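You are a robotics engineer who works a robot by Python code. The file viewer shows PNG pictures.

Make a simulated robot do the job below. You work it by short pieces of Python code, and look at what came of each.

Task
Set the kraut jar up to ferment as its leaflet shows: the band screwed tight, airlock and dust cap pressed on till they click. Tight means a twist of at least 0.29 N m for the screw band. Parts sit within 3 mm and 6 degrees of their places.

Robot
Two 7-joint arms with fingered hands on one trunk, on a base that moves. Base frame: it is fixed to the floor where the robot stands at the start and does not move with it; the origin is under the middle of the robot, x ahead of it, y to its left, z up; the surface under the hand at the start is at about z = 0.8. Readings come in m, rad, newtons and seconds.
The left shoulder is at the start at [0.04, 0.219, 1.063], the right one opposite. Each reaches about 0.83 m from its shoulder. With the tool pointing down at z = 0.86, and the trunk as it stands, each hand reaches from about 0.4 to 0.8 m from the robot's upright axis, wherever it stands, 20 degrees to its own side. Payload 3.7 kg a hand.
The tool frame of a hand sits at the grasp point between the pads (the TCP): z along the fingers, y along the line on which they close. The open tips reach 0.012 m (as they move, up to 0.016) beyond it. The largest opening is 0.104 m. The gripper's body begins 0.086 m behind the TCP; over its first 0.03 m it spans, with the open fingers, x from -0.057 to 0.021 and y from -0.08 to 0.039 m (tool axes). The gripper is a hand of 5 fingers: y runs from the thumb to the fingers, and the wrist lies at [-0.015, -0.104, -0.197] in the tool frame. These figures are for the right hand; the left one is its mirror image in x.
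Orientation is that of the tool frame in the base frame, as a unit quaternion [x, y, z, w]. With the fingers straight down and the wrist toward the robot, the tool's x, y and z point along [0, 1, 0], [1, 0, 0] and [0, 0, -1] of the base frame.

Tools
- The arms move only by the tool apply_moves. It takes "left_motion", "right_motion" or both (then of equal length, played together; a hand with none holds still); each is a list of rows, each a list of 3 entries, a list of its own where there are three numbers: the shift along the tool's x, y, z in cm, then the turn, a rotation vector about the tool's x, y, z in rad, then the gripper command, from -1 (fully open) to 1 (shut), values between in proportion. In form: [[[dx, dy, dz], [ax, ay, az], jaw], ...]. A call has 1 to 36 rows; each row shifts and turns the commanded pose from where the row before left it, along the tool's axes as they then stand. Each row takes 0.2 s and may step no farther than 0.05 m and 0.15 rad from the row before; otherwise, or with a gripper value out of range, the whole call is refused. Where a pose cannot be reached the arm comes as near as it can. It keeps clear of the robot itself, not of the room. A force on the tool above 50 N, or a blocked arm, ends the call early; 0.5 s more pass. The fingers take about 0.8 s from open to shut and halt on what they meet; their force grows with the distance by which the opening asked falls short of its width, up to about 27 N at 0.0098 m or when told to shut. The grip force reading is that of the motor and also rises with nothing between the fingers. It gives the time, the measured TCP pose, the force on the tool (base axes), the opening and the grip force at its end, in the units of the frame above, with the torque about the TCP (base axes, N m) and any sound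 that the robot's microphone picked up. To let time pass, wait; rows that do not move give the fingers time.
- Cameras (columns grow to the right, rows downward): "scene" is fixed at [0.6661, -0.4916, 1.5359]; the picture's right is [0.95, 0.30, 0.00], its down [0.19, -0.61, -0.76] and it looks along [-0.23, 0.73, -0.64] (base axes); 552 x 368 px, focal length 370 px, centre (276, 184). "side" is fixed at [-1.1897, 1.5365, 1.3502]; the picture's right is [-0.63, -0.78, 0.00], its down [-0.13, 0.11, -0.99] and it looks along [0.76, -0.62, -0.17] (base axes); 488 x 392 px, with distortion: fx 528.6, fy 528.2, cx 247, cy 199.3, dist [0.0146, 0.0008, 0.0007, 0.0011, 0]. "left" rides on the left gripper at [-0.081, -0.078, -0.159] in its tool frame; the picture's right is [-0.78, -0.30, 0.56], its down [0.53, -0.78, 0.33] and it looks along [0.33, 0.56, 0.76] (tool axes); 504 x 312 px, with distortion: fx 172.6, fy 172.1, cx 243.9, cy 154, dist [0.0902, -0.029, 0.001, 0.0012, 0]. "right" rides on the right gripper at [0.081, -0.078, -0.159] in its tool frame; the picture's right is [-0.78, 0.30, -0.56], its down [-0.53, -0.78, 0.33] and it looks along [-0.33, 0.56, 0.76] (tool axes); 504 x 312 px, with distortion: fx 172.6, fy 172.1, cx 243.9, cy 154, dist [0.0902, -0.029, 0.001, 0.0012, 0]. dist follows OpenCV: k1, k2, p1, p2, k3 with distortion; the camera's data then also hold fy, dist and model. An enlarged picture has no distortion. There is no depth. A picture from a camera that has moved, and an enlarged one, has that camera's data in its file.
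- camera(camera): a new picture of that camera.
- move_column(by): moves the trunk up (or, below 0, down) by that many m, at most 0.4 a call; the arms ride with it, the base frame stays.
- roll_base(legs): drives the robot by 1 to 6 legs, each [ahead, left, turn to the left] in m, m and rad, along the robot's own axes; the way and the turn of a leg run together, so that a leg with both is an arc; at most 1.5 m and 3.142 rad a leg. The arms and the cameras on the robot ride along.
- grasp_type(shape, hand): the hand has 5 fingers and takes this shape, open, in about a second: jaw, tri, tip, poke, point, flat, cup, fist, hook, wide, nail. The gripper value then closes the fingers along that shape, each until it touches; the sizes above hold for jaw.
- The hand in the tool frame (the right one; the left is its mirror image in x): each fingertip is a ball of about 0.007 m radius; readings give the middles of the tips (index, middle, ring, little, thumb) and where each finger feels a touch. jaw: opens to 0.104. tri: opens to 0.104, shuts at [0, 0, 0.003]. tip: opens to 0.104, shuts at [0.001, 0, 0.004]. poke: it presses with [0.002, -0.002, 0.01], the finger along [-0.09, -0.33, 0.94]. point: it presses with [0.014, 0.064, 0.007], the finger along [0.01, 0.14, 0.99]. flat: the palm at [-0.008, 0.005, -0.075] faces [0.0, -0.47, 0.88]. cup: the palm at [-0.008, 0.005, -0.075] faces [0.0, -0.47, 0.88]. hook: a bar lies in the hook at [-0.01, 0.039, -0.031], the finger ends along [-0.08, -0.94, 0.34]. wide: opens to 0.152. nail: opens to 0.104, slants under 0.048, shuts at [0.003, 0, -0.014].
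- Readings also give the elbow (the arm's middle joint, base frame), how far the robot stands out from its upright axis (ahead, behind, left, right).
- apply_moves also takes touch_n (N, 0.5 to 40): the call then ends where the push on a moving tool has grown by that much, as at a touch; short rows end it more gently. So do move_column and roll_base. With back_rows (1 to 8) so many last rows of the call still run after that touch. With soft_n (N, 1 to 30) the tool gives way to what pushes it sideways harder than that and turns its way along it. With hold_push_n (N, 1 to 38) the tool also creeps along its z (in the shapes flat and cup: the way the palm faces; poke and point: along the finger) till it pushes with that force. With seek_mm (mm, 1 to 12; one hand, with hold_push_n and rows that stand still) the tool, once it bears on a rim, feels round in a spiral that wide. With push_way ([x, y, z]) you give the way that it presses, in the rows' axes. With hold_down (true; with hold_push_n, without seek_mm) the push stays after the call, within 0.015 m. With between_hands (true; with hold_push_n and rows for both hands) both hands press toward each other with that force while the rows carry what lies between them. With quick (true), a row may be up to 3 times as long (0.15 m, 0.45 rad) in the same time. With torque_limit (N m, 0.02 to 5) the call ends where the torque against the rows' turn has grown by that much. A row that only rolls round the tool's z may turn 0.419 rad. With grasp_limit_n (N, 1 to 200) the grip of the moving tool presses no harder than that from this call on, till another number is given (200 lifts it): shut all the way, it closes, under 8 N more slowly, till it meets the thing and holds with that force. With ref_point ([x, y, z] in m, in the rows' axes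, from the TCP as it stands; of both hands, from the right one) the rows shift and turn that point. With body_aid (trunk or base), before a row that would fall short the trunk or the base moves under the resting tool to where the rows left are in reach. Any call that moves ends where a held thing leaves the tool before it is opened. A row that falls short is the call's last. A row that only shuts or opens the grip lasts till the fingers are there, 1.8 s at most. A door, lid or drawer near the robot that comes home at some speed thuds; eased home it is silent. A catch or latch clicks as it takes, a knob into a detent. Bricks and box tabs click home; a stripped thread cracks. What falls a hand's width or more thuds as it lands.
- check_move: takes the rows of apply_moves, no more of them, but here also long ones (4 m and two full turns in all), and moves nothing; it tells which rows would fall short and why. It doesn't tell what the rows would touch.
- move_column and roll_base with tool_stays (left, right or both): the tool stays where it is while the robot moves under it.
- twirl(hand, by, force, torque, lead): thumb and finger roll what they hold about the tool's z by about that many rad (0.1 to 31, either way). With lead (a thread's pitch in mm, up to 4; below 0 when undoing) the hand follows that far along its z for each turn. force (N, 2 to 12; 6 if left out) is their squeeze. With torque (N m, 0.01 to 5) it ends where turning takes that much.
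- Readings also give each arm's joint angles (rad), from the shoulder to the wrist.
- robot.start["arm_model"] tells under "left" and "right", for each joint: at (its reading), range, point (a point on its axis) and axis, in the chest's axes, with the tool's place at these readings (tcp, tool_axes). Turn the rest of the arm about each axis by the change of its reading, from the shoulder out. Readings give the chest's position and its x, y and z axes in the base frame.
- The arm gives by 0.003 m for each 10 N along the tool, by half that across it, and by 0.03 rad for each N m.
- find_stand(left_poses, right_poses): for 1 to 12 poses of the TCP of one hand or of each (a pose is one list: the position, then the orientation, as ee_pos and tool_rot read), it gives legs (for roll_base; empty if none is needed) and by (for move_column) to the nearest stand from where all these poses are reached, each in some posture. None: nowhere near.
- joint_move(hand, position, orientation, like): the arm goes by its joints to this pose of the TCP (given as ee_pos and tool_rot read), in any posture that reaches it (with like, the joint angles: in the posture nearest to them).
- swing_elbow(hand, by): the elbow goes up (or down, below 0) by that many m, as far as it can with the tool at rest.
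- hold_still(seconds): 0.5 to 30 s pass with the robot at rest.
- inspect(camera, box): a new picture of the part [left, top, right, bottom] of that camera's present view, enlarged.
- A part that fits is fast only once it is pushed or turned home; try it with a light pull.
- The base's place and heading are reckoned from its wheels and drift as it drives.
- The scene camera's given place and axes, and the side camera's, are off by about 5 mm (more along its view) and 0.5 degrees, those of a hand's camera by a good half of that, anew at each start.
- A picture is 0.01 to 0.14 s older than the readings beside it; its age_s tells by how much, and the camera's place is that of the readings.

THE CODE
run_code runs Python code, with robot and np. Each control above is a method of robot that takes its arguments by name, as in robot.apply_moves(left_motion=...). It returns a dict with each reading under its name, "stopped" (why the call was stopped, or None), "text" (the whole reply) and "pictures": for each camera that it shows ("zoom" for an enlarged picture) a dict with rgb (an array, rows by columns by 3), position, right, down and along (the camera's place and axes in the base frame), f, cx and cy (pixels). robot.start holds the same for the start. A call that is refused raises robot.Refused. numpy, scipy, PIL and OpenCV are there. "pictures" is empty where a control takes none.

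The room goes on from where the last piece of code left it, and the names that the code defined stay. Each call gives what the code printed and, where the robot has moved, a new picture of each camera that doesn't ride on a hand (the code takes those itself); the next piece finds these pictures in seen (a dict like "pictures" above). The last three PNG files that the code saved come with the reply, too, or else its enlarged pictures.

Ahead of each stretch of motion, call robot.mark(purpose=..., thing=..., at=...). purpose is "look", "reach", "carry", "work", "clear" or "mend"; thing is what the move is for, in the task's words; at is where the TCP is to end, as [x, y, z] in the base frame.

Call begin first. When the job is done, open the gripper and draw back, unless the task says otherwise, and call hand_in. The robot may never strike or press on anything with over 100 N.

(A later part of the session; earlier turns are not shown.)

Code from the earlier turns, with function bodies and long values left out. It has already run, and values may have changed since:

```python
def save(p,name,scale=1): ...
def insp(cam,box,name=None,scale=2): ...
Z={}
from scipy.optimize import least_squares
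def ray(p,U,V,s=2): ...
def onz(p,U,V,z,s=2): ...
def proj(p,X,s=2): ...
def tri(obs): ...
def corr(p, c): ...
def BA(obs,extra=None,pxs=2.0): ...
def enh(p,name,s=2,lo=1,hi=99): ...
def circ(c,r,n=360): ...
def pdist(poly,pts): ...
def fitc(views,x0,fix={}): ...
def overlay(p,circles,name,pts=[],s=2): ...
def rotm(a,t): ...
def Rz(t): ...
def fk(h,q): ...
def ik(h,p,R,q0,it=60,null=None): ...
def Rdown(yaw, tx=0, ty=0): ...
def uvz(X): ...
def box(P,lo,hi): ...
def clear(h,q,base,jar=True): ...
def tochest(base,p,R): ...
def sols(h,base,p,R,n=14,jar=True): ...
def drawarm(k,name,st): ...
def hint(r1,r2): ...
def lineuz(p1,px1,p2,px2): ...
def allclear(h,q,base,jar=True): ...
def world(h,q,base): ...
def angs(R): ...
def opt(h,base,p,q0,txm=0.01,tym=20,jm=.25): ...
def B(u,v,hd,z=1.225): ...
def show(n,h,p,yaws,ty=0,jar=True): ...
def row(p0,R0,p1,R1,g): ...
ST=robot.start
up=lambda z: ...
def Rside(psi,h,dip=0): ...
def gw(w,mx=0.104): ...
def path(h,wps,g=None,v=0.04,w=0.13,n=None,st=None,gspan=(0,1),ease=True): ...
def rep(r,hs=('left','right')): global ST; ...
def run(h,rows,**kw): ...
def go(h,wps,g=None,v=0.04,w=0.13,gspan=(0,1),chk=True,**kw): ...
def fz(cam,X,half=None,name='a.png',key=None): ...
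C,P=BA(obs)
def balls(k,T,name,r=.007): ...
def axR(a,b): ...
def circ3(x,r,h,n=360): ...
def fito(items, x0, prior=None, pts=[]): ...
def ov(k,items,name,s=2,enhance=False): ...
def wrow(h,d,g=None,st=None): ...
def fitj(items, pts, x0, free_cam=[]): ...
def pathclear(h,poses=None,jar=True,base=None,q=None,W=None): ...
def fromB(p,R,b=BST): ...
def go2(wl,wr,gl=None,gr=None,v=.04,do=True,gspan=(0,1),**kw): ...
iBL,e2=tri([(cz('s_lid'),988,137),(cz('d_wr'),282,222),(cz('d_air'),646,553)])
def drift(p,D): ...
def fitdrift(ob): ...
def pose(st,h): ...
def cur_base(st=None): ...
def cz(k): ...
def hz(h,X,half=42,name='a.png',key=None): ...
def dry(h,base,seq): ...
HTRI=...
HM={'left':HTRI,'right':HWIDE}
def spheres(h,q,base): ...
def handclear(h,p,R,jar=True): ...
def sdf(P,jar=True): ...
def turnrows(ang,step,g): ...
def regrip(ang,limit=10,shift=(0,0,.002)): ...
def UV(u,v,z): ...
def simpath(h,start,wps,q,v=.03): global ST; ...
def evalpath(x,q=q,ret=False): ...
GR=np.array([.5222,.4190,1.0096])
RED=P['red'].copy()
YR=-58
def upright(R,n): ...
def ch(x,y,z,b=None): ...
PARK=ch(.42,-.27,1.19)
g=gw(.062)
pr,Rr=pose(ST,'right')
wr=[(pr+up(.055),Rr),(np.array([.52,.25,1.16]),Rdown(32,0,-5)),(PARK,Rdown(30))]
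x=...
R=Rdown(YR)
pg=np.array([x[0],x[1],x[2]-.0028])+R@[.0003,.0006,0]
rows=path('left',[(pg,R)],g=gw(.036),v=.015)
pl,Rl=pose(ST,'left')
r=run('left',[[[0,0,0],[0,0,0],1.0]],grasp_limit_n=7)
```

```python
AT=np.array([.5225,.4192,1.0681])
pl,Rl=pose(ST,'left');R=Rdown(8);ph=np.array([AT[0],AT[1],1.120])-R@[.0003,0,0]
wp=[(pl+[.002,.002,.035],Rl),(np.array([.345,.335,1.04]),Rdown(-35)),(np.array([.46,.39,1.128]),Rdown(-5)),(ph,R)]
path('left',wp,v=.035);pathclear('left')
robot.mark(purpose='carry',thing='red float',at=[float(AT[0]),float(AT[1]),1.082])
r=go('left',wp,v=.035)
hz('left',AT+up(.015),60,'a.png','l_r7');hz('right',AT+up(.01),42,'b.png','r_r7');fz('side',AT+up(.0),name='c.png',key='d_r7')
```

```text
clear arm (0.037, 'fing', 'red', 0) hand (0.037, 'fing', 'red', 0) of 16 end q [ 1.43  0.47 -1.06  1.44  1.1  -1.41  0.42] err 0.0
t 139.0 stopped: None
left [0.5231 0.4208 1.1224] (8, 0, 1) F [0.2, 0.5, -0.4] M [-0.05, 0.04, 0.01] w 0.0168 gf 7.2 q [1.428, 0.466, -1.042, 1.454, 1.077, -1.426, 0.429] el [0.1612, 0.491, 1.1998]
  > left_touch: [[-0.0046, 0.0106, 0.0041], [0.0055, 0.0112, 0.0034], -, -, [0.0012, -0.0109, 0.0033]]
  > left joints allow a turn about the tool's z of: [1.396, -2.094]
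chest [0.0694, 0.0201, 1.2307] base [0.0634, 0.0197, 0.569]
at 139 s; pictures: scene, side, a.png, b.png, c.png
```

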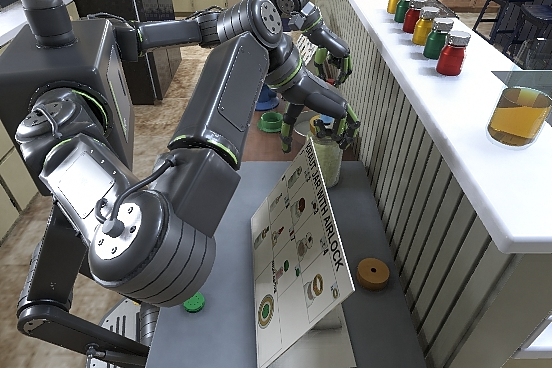

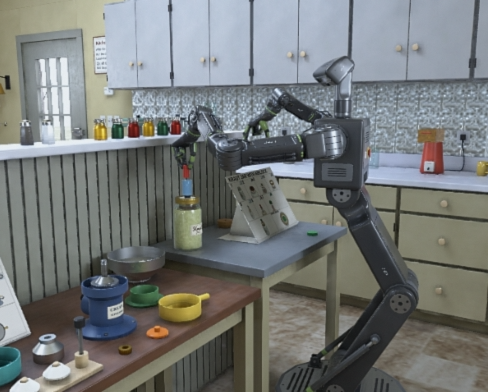

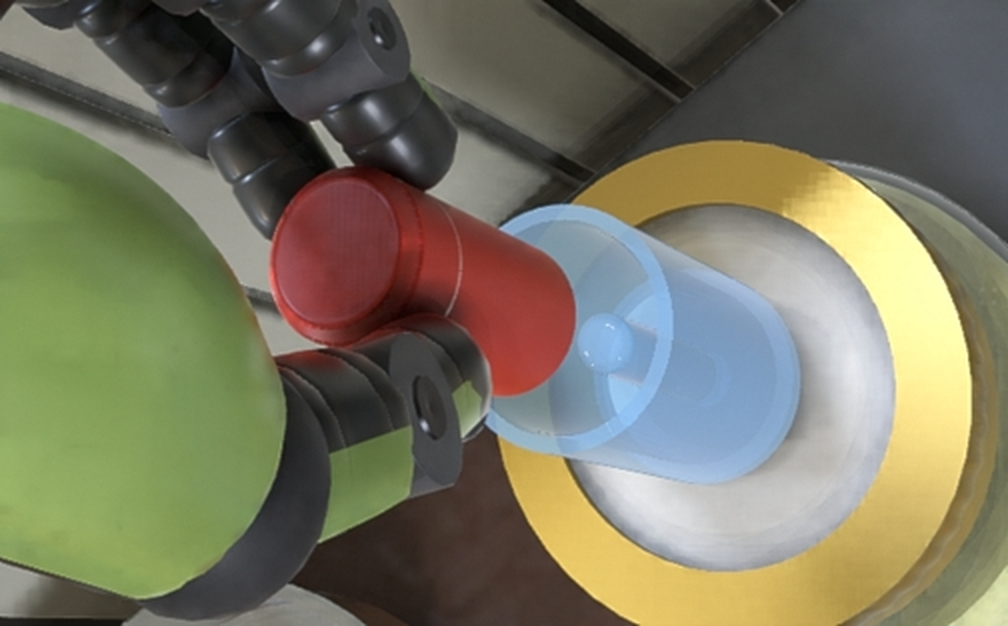

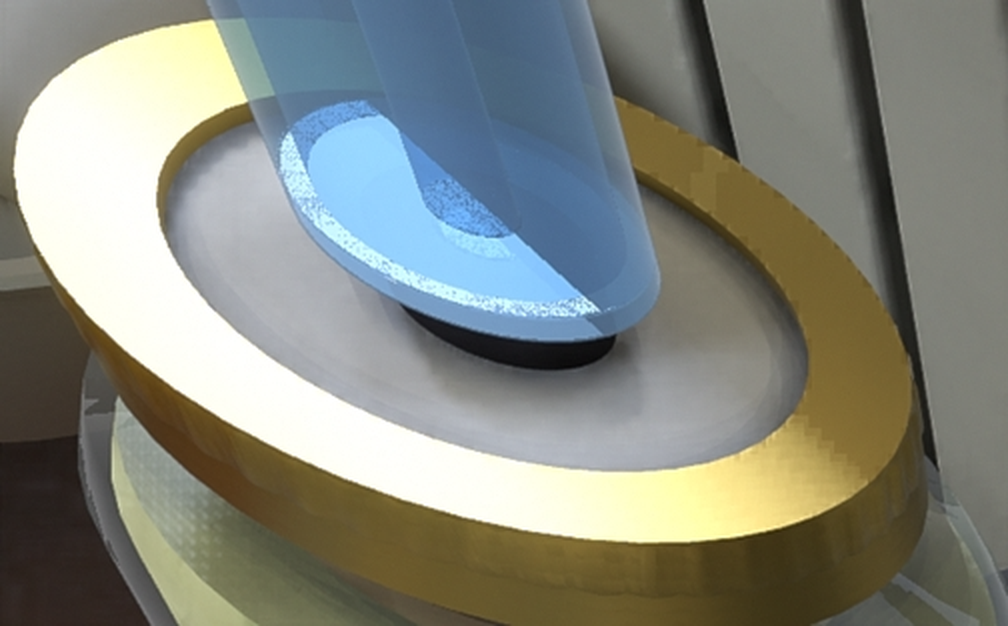

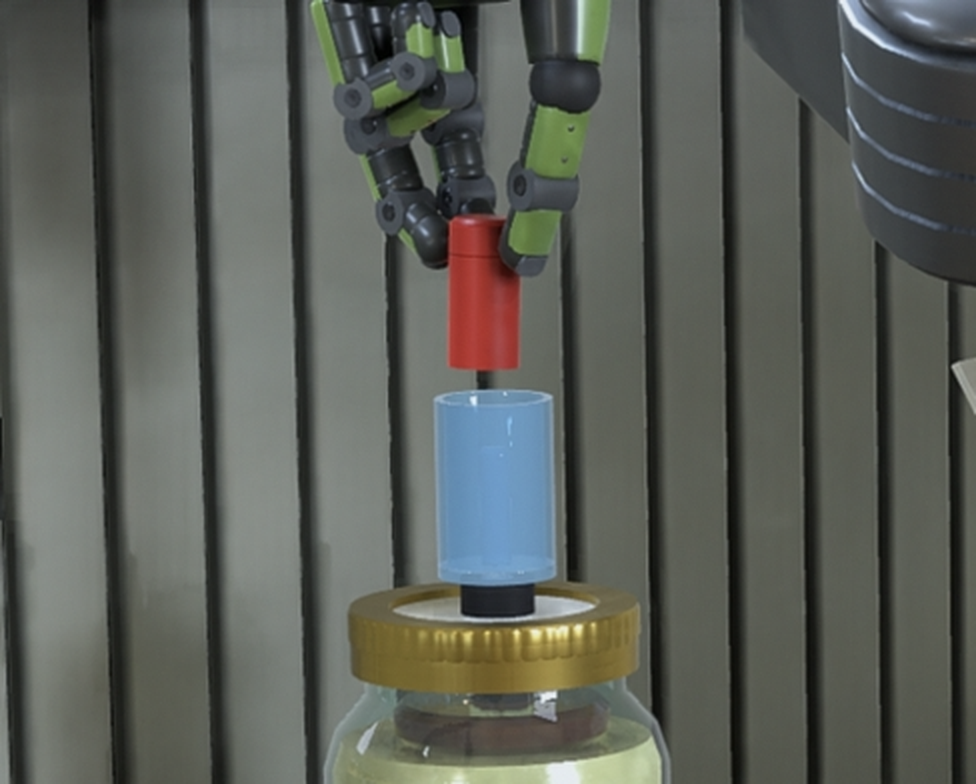

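```python
def fit2(items,pts,x0,free_cam=[],tiltsig=(.1,.1)):
    # two objects, each x,y,z,a,b
    def cam(k,x):
        p=cz(k)
        if k in free_cam: i=10+3*free_cam.index(k);p['position']=p['position']+x[i:i+3]
        return p
    def f(x):
        res=[pdist(proj(cam(k,x),circ3(x[5*o:5*o+5],r,h)),np.array(p,float)) for o,k,r,h,p in items]
        res+=[proj(cam(k,x),x[5*o:5*o+3]+h*axR(*x[5*o+3:5*o+5])[:,2])[0]-q for o,k,h,q in pts]
        res+=[x[10:]/.0015,x[3:5]/tiltsig[0],x[8:10]/tiltsig[1]]
        return np.concatenate(res)
    s=least_squares(f,np.r_[x0,np.zeros(3*len(free_cam))],x_scale=.001);x=s.x
    for o in (0,1): print(o,x[5*o:5*o+3],'normal',axR(*x[5*o+3:5*o+5])[:,2])
    print('cam',x[10:]*1000,'res',np.round(s.fun,1));return x[:5],x[5:10]
xa,xr=fit2([(0,'d_r7',.019,0,[(433,399),(553,397),(493,389)]),(0,'d_r7',.019,-.0585,[(438,576),(557,574),(497,586)]),(0,'l_r7',.019,0,[(568,204),(673,315),(550,454),(500,226)]),(0,'l_r7',.019,-.0585,[(801,380),(712,483)]),
 (1,'d_r7',.0116,-.002,[(448,224)]),(1,'d_r7',.0116,-.047,[(448,365),(519,364),(484,370)]),(1,'l_r7',.0116,-.002,[(271,262),(352,167),(305,338)]),(1,'l_r7',.0116,-.047,[(576,315),(508,395),(555,260)])],
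 [(1,'l_r7',0,(339,252)),(1,'d_r7',0,(484,219))],np.r_[AT,0,0,AT+up(.057),0,0],['l_r7'])
bot=xr[:3]-.047*axR(*xr[3:])[:,2];print('bottom - mouth',(bot-xa[:3])*1000,'top',(xr[:3]-xa[:3])*1000)
fz('scene',AT+up(.03),name='b.png',key='s_r7');ov('s_r7',[(xr,[(.0116,-.002),(.0116,-.047)]),(xa,[(.019,0),(.019,-.0585)])],'b.png')
```

```text
0 [0.5235 0.4184 1.0679] normal [-0.0006  0.0017  1.    ]
1 [0.5242 0.42   1.1254] normal [-0.0034 -0.0359  0.9993]
cam [-0.876  -0.9623 -0.5527] res [ 1.1  0.7 -0.1  0.4  1.1  0.1  0.2  0.5  0.5  0.6 -0.3  0.1  0.2 -0.5  0.9  1.   0.4 -0.5 -0.2  0.1 -0.4 -0.5 -0.5  0.2  0.5 -0.  -0.6 -0.6 -0.4
 -0.  -0.   0.4 -0. ]
bottom - mouth [ 0.8033  3.2378 10.6106] top [ 0.644   1.5509 57.58  ]
at 139 s; pictures: b.png
```

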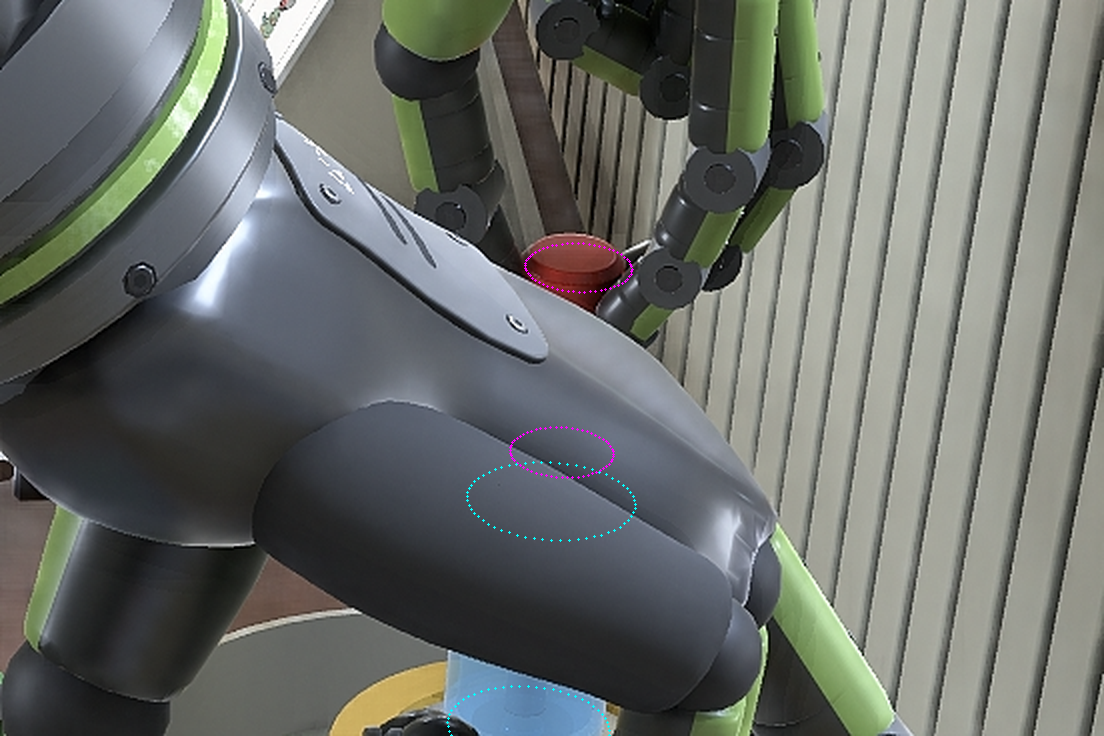

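```python
pl,Rl=pose(ST,'left');n=axR(*xr[3:])[:,2];R=upright(Rl,Rl.T@n)
grip=xr[:3]-.003*n;d=xa[:3]-grip;d[2]=0;print(d)
p1=pl+d+[0,-.0003,-.008]
rows=[row(pl,Rl,p1,R,1.0)];pp=p1
for dz in (.008,.008,.008,.005,.003): rows.append(row(pp,R,pp-up(dz),R,1.0));pp=pp-up(dz)
r=run('left',rows,touch_n=2.5)
hz('left',AT,60,'a.png','l_r8');fz('scene',AT+up(.02),name='b.png',key='s_r8');fz('side',AT+up(.0),name='c.png',key='d_r8')
```

```text
[-0.0007 -0.0017  0.    ]
t 141.4 stopped: None
left [0.5211 0.4176 1.0812] (8, 0, -2) F [1.1, -0.1, -0.2] M [0.02, 0.02, 0.01] w 0.0172 gf 7.5 q [1.344, 0.483, -1.044, 1.475, 1.061, -1.365, 0.442] el [0.1518, 0.4923, 1.1777]
  > left_touch: [[-0.0051, 0.0098, 0.0045], [0.0054, 0.0107, 0.0023], -, -, [0.0004, -0.0098, 0.0033]]
  > left joints allow a turn about the tool's z of: [1.396, -2.094]
chest [0.0694, 0.0202, 1.2307] base [0.0634, 0.0197, 0.569]
at 141 s; pictures: scene, side, a.png, b.png, c.png
```

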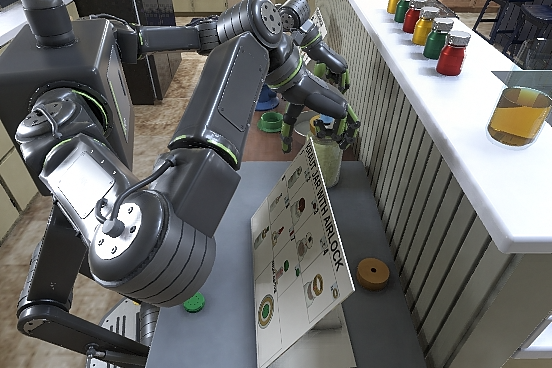

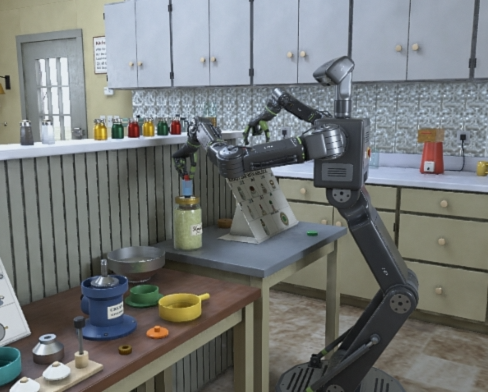

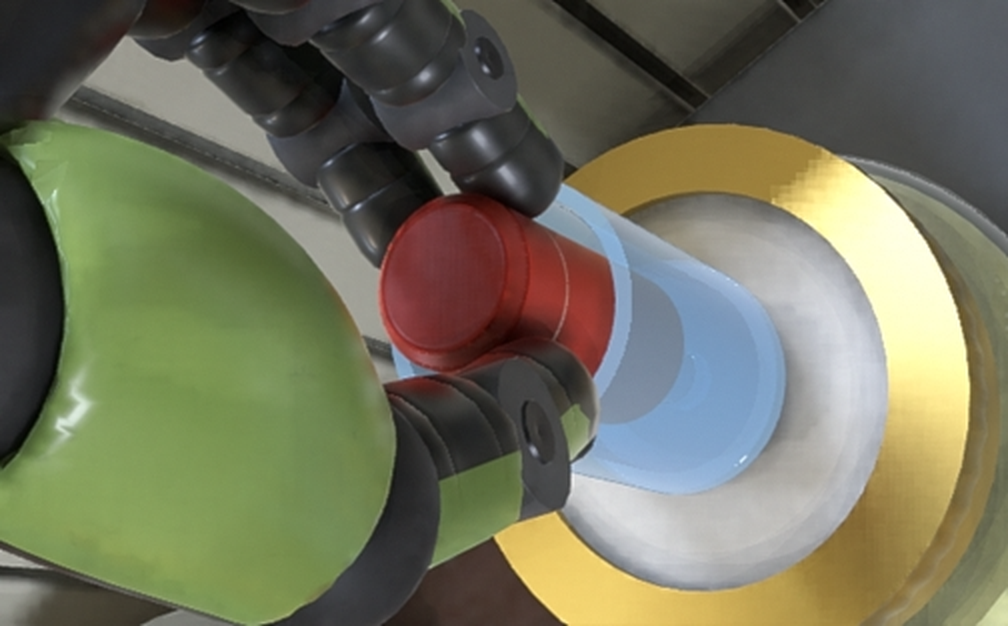

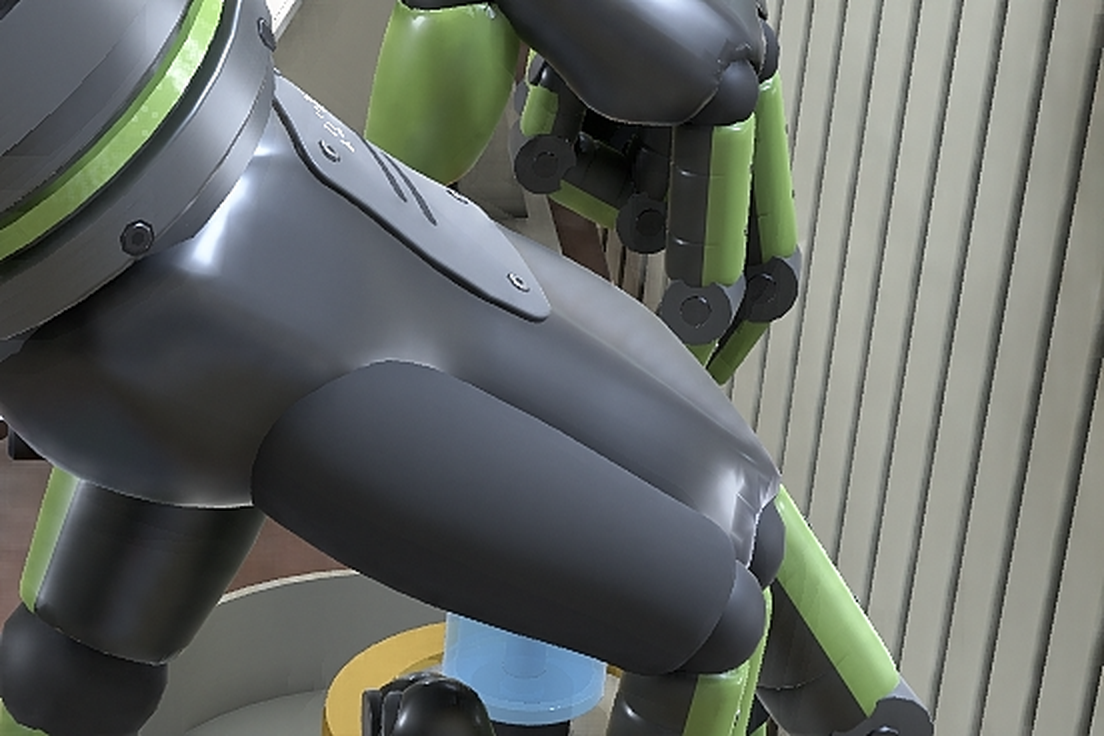

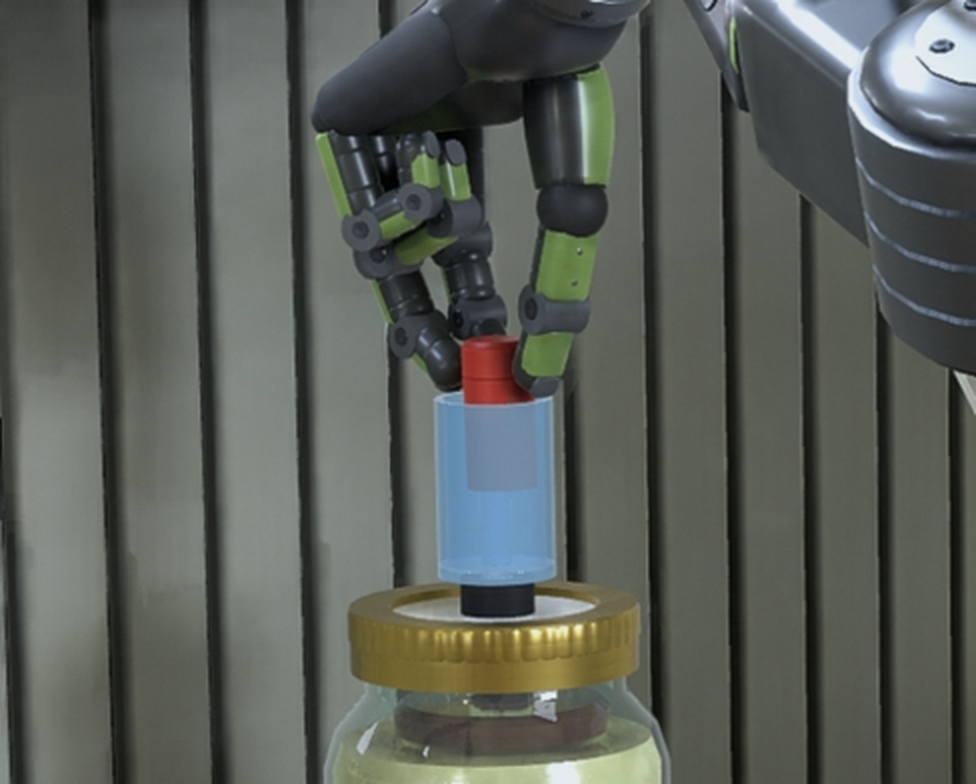

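```python
xa,xr=fit2([(0,'d_r8',.019,0,[(433,399),(553,397)]),(0,'d_r8',.019,-.0585,[(438,576),(557,574),(497,586)]),(0,'l_r8',.019,0,[(632,300),(600,215),(393,355)]),(0,'l_r8',.019,-.0585,[(786,380),(685,494)]),
 (1,'d_r8',.0116,-.002,[(462,346)]),(1,'d_r8',.0116,-.047,[(467,487),(538,485),(502,492)]),(1,'l_r8',.0116,-.002,[(380,290),(460,195),(414,366)]),(1,'l_r8',.0116,-.047,[(684,343),(620,422),(662,290)])],
 [(1,'l_r8',0,(447,280))],np.r_[AT,0,0,AT+up(.017),0,0],['l_r8'],(.01,.1))
bot=xr[:3]-.047*axR(*xr[3:])[:,2];print('bottom - mouth',(bot-xa[:3])*1000,'top',(xr[:3]-xa[:3])*1000)
```

```text
0 [0.523  0.4187 1.0679] normal [-0.0034  0.0032  1.    ]
1 [0.5233 0.4172 1.0858] normal [0.0131 0.0151 0.9998]
cam [-0.729  -0.7825  0.1658] res [ 1.1  0.4  0.6  1.  -0.3  0.3 -0.4 -0.5 -0.3 -0.1  1.2 -1.1  0.3  0.7  0.7  0.8  0.7  0.9 -0.9 -1.2 -1.  -0.1 -0.5 -0.5  0.1 -0.3 -0.3 -0.2  0.1]
bottom - mouth [ -0.2801  -2.2647 -29.1048] top [ 0.334  -1.555  17.8858]
at 141 s; pictures: none, as the robot has not moved
```

```python
r=run('left',[wrow('left',[0,.0015,-.0003]),wrow('left',[0,0,0])])
hz('left',AT,60,'a.png','l_r9');fz('side',AT+up(.0),name='c.png',key='d_r9')
```

```text
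t 142.1 stopped: None
left [0.5204 0.4183 1.083 ] (8, 0, -2) F [-0.9, 0.2, 0.1] M [0.03, -0.03, -0.02] w 0.0168 gf 7.0 q [1.342, 0.487, -1.042, 1.475, 1.063, -1.363, 0.436] el [0.1506, 0.4917, 1.1743]
  > left_touch: [[-0.0055, 0.0105, 0.0042], [0.0061, 0.0101, 0.0029], -, -, [0.0016, -0.0092, 0.0034]]
  > left joints allow a turn about the tool's z of: [1.396, -2.094]
chest [0.0694, 0.0202, 1.2307] base [0.0634, 0.0197, 0.569]
at 142 s; pictures: scene, side, a.png, c.png
```

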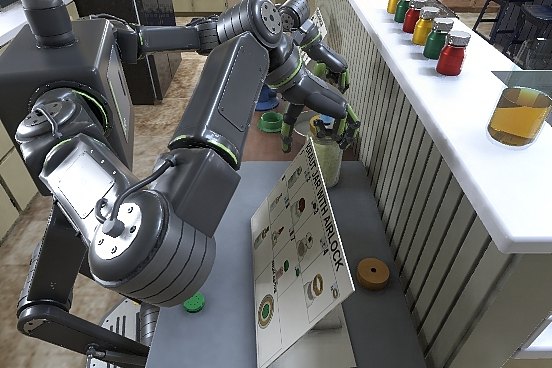

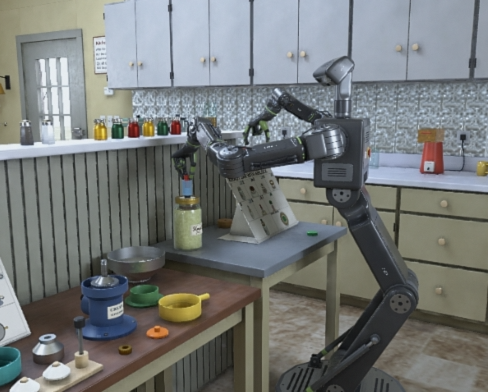

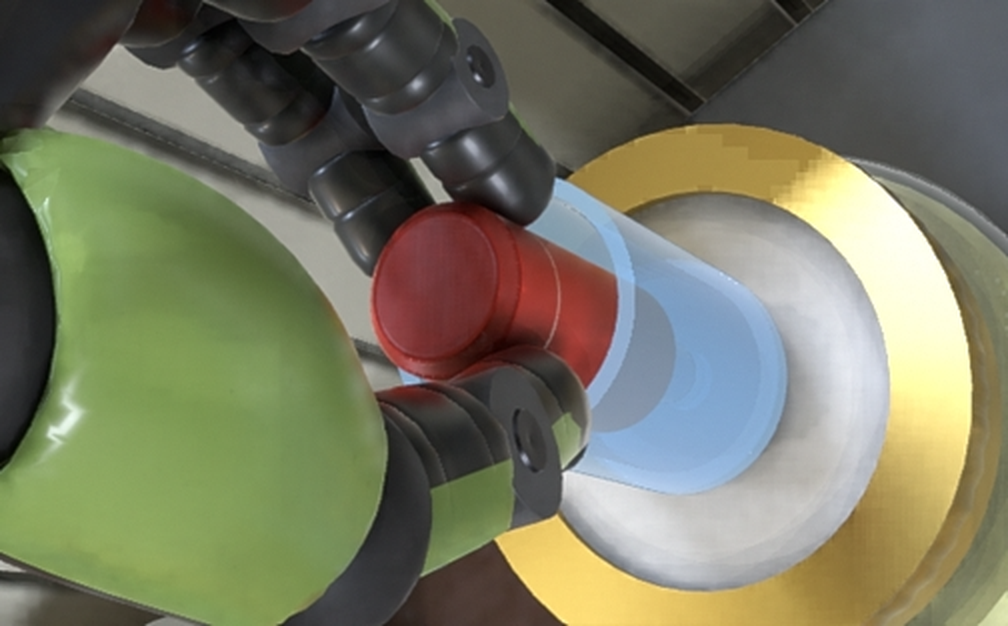

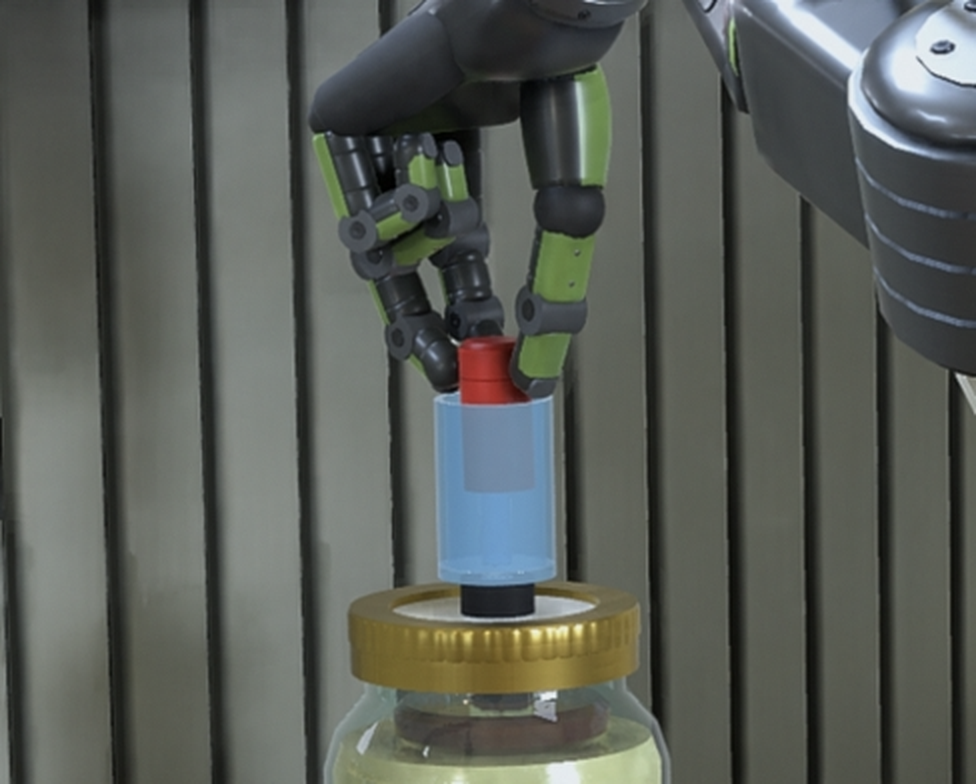

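```python
pl,Rl=pose(ST,'left')
robot.mark(purpose='clear',thing='red float',at=(pl+up(.025)).tolist())
g=gw(.034)
r=run('left',[[[0,0,0],[0,0,0],g],wrow('left',[0,0,.008],g),wrow('left',[-.003,-.002,.014],gw(.046))])
hz('left',AT-up(.01),50,'a.png','l_r10');fz('side',AT+up(.0),name='c.png',key='d_r10');enh(Z['d_r10'],'c.png')
```

```text
t 143.8 stopped: None
left [0.5179 0.4163 1.1033] (8, 0, -2) F [-0.1, 0.2, 0.0] M [-0.01, 0.0, 0.01] w 0.0455 gf 0.0 q [1.391, 0.489, -1.051, 1.478, 1.098, -1.391, 0.45] el [0.1521, 0.4917, 1.1893]
  > left joints allow a turn about the tool's z of: [1.396, -2.094]
chest [0.0693, 0.02, 1.231] base [0.0634, 0.0197, 0.569]
at 144 s; pictures: scene, side, a.png, c.png
```

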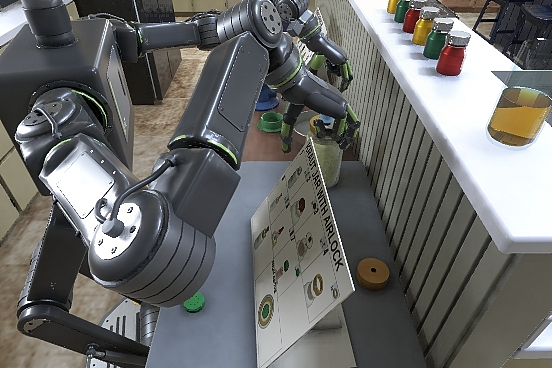

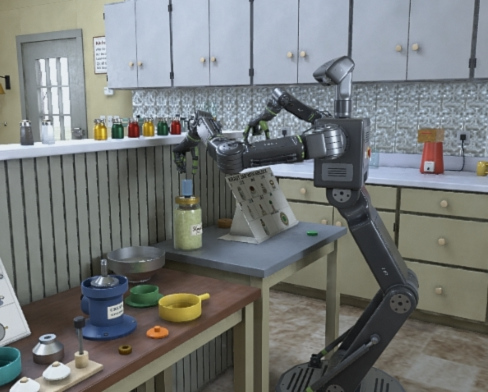

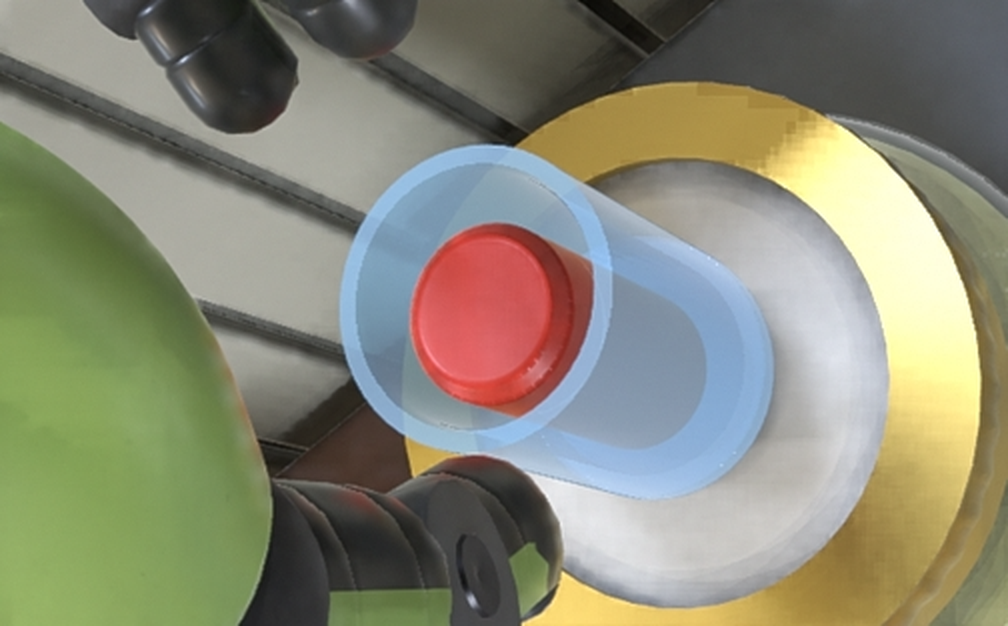

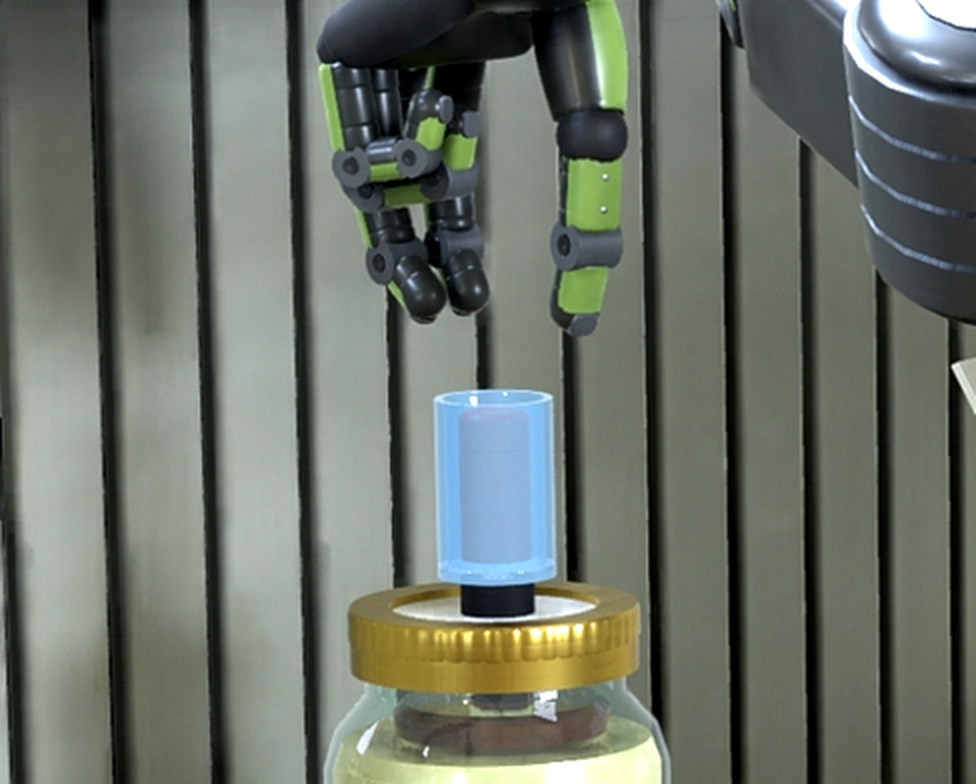

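```python
CAP=P['cap'].copy();HM['left']=HTRI
cb=cur_base();print(cb,uvz(np.array([cb[0],cb[1],0])))
for bb in [(.07,0,-10),(.07,0,-20),(.02,0,-10),(.02,0,-20),(0,0,0)]:
    b=B(*bb,1.231)
    for yc in (-50,-75):
        print(bb,yc,tochest(b,CAP,np.eye(3))[0],end=' ')
        yr=yc-bb[2]
        mid=(ch(.34,.10,1.0,b),Rdown(bb[2]+yr*.7))
        dry('left',b,[mid,(CAP+up(.05),Rdown(yc)),(CAP,Rdown(yc)),(CAP+up(.04),Rdown(yc)),(np.array([.35,.12,.98]),Rdown(-50)),(np.array([.42,.33,1.10]),Rdown(-25)),(AT+up(.03),Rdown(0)),(AT,Rdown(0))])
for n,(u,v) in dict(a=(662,725),b=(800,640),c=(970,680),d=(560,585)).items(): print(n,onz(cz('d_full'),u,v,0.0))
```

```text
(np.float64(0.06996171837683099), np.float64(0.017771596113201477), np.float64(0.5779792051620922), np.float64(1.231)) [ 0.072  -0.0047  0.    ]
(0.07, 0, -10) -50 [ 0.3021 -0.0772 -0.4181] left hand would fall short: row 1, 5, 6, 7, 8 (row 1: joint 4 at its end (1 is at the shoulder); short by 0.005 m and 0.0 rad; another posture of the arm reaches the last pose; with body_aid the robot looks for a place from which the rows are in reach)
(0.07, 0, -10) -75 [ 0.3021 -0.0772 -0.4181] left hand would fall short: row 5, 6, 7, 8 (row 5: joint 4 at its end (1 is at the shoulder); short by 0.11 m and 0.175 rad; another posture of the arm reaches the last pose; with body_aid the robot looks for a place from which the rows are in reach)
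(0.07, 0, -20) -50 [ 0.311  -0.0235 -0.4181] left hand would fall short: row 1, 5, 6, 7, 8 (row 1: joint 4 at its end (1 is at the shoulder); short by 0.009 m and 0.0 rad; another posture of the arm reaches the last pose; with body_aid the robot looks for a place from which the rows are in reach)
(0.07, 0, -20) -75 [ 0.311  -0.0235 -0.4181] left hand would fall short: row 5, 6, 7, 8 (row 5: joint 4 at its end (1 is at the shoulder); short by 0.153 m and 0.244 rad; another posture of the arm reaches the last pose; with body_aid the robot looks for a place from which the rows are in reach)
(0.02, 0, -10) -50 [ 0.3463 -0.0537 -0.4181] left hand would fall short: row 1, 5, 6 (row 1: joint 4 at its end (1 is at the shoulder); short by 0.005 m and 0.0 rad; another posture of the arm reaches the last pose; with body_aid the robot looks for a place from which the rows are in reach)
(0.02, 0, -10) -75 [ 0.3463 -0.0537 -0.4181] left hand would fall short: row 5, 6 (row 5: joint 4 at its end (1 is at the shoulder); short by 0.053 m and 0.087 rad; another posture of the arm reaches the last pose; with body_aid the robot looks for a place from which the rows are in reach)
(0.02, 0, -20) -50 [ 0.3504  0.0073 -0.4181] left hand would fall short: row 1, 5, 6, 7, 8 (row 1: joint 4 at its end (1 is at the shoulder); short by 0.009 m and 0.0 rad; another posture of the arm reaches the last pose; with body_aid the robot looks for a place from which the rows are in reach)
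(0.02, 0, -20) -75 [ 0.3504  0.0073 -0.4181] left hand would fall short: row 5, 6, 7, 8 (row 5: joint 4 at its end (1 is at the shoulder); short by 0.117 m and 0.192 rad; another posture of the arm reaches the last pose; with body_aid the robot looks for a place from which the rows are in reach)
(0, 0, 0) -50 [ 0.3507 -0.1068 -0.4181] every row is in reach
(0, 0, 0) -75 [ 0.3507 -0.1068 -0.4181] every row is in reach
a [ 0.5516 -0.488   0.    ]
b [ 0.6519 -1.26   -0.    ]
c [ 0.1612 -1.3911  0.    ]
d [ 1.5135 -1.0161  0.    ]
at 144 s; pictures: scene, side
```

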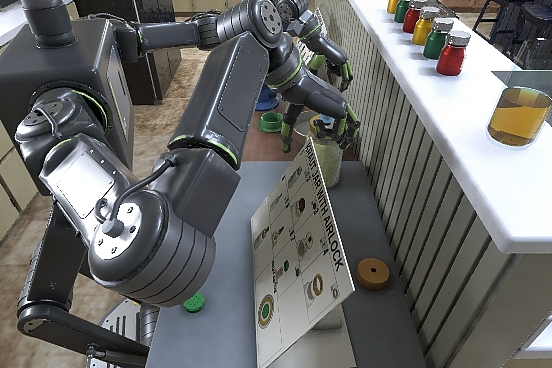

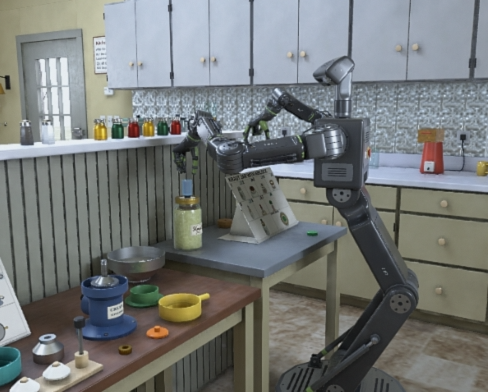

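```python
pl,Rl=pose(ST,'left');hd=np.degrees(cb[2])
wp=[(np.array([.44,.375,1.10]),Rdown(0)),(ch(.37,.11,1.0),Rdown(hd-50))]
path('left',wp);pathclear('left')
dry('left',B(0,0,0,1.231),[(np.array([.37,.11,1.0]),Rdown(-50)),(CAP+[0,.02,.07],Rdown(-60)),(CAP,Rdown(-60)),(CAP+up(.04),Rdown(-60)),(np.array([.36,.12,.97]),Rdown(-58)),(np.array([.42,.33,1.09]),Rdown(-30)),(AT+up(.03),Rdown(0)),(AT,Rdown(0))])
robot.mark(purpose='reach',thing='dust cap',at=[float(CAP[0]),float(CAP[1]),.812])
r=go('left',wp,g=gw(.068))
if r and not r['stopped']:
    r=robot.roll_base(legs=[[-0.069,0.0,-0.576]]);rep(r)
DR=np.zeros(3)
hz('left',CAP,42,'a.png','l_c1');hz('left',iBL,42,'b.png','l_bl');hz('right',CAP,42,'c.png','r_c1')
```

```text
clear arm (0.08, 'fing', 'jar', 5) hand (0.08, 'fing', 'jar', 5) of 8 end q [ 0.99  0.96 -1.06  2.33  1.1  -1.21  0.41] err 0.0
every row is in reach
t 146.0 stopped: None
left [0.318  0.3121 1.001 ] (-17, 0, 0) F [0.3, -0.1, -0.6] M [0.0, 0.0, 0.0] w 0.0687 gf 0.0 q [0.993, 0.953, -1.045, 2.339, 1.108, -1.22, 0.414] el [-0.0094, 0.5255, 1.1318]
  > left joints allow a turn about the tool's z of: [3.665, -2.094]
chest [0.0679, 0.02, 1.2311] base [0.0634, 0.0197, 0.569]
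t 148.4 stopped: None
left [0.3698 0.1134 1.002 ] (-49, 0, 0) F [-0.1, 0.4, -0.6] M [0.02, -0.03, 0.0] w 0.0687 gf 0.1 q [0.995, 0.953, -1.045, 2.339, 1.108, -1.22, 0.415] el [0.2076, 0.4682, 1.1305]
right [ 0.4293 -0.2654  1.1931] (-2, 0, 0) F [0.3, 0.2, 0.1] M [0.02, -0.01, 0.01] w 0.0794 gf 0.1 q [1.815, 1.171, -1.25, 2.147, -1.742, 1.634, -2.159] el [0.1761, -0.5037, 1.2701]
chest [0.0018, -0.0005, 1.2315] base [0.0001, 0.0006, 0.007]
at 148 s; pictures: scene, side, a.png, b.png, c.png
```

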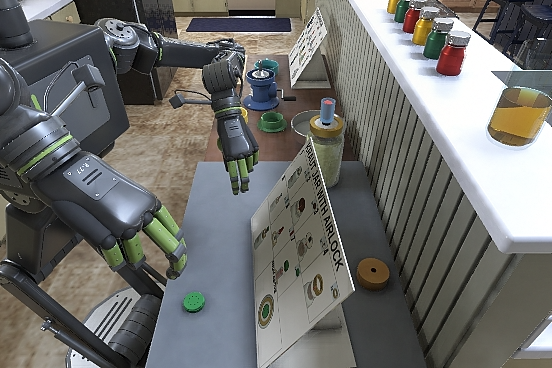

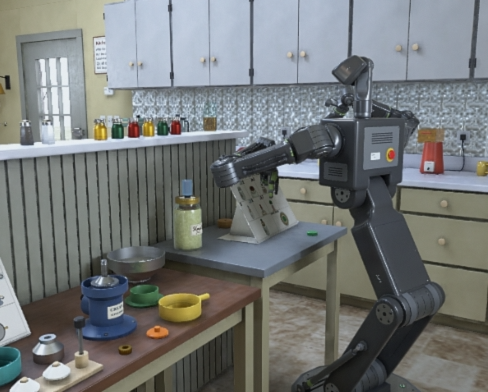

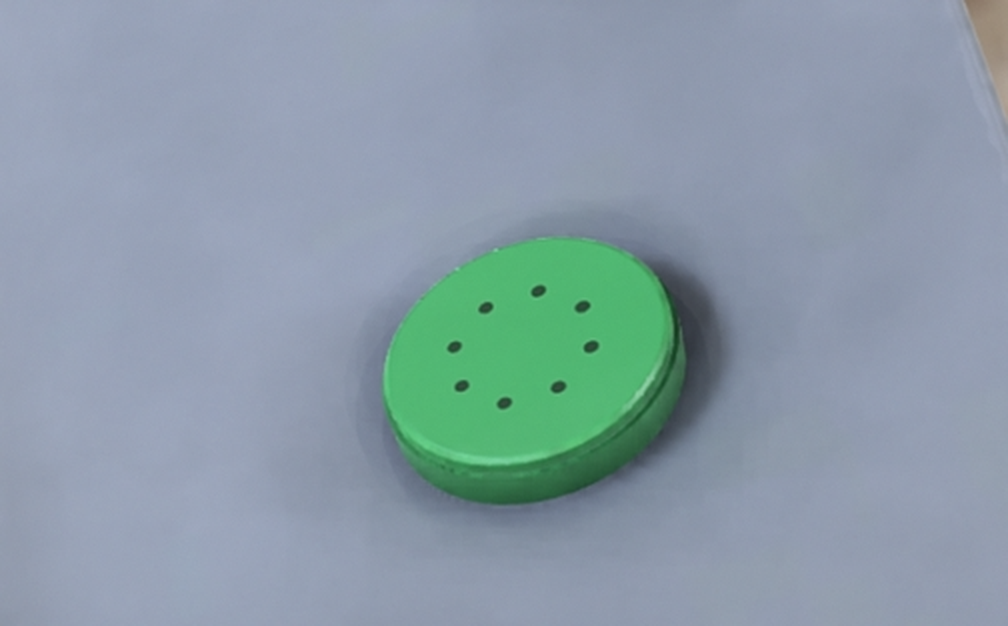

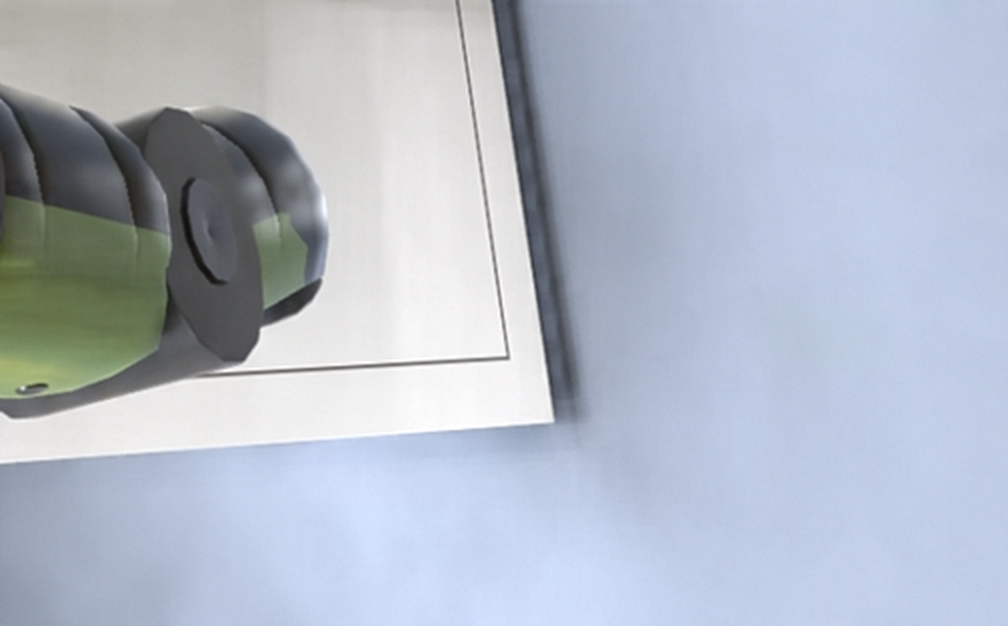

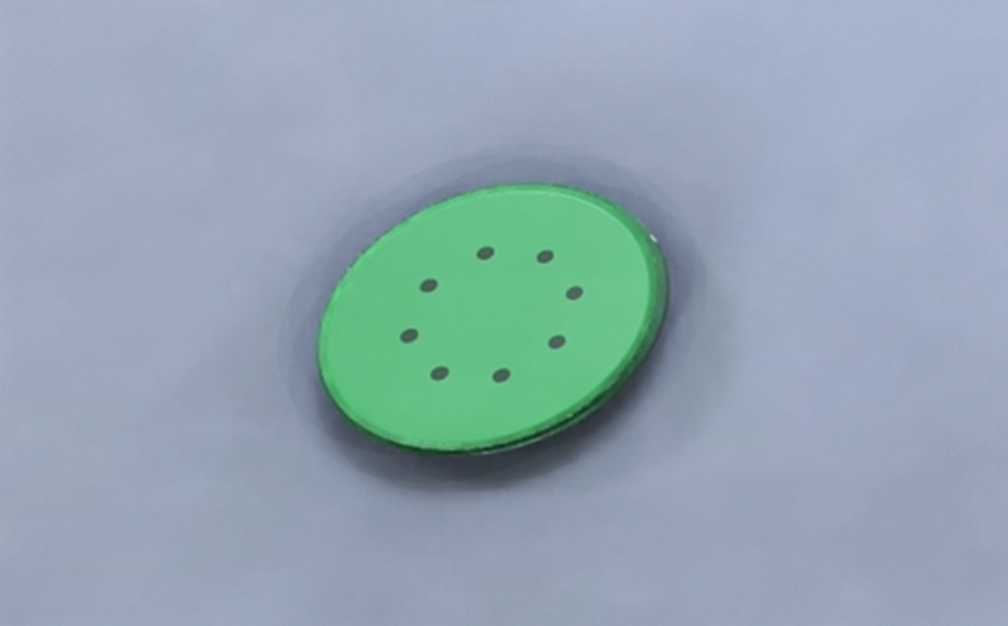

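```python
D=fitdrift([('l_c1',CAP,(522,347)),('l_bl',iBL,(508,357)),('r_c1',CAP,(492,314))])
DR=D.copy()
for k in ('l_c1','l_bl','r_c1'): Z[k]['DR']=DR.copy()
print('at jar',Rz(D[2])@GR+[D[0],D[1],0]-GR,'at cap',Rz(D[2])@CAP+[D[0],D[1],0]-CAP)
YC=-60;R=Rdown(YC)
wp=[(CAP+[.002,.025,.075],R),(CAP+up(.033),R)]
path('left',wp);pathclear('left')
r=go('left',wp,g=gw(.066))
hz('left',CAP,50,'a.png','l_c2');ov('l_c2',[(CAP,[(.0225,-.001),(.0225,-.013)])],'a.png');fz('side',CAP+up(.02),name='c.png',key='d_c2');fz('scene',AT,name='b.png',key='s_at')
pl,Rl=pose(ST,'left');balls('d_c2',np.array(ST['left_fingertips'])@Rl.T+pl,'c.png')
```

```text
[ 0.0007 -0.003  -0.0013] -0.07384076977165337 res mm [-0.7 -1.3  0.4 -0.8 -1.2 -0.5]
at jar [ 0.0012 -0.0037  0.    ] at cap [ 0.0005 -0.0035  0.    ]
clear arm (0.069, 'fing', 'table', 8) hand (0.069, 'fing', 'table', 8) of 9 end q [ 0.82  0.27 -1.42  1.86  0.57 -1.1   0.48] err 0.0
t 150.6 stopped: None
left [ 0.3486 -0.1071  0.8438] (-60, 0, 0) F [0.7, -0.1, 0.4] M [0.01, 0.01, 0.01] w 0.0676 gf 0.1 q [0.815, 0.267, -1.415, 1.855, 0.569, -1.108, 0.478] el [0.2654, 0.2849, 1.0201]
  > left joints allow a turn about the tool's z of: [2.618, -1.396]
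chest [0.0014, -0.0024, 1.2305] base [0.0001, 0.0006, 0.007]
at 151 s; pictures: scene, side, a.png, b.png, c.png
```

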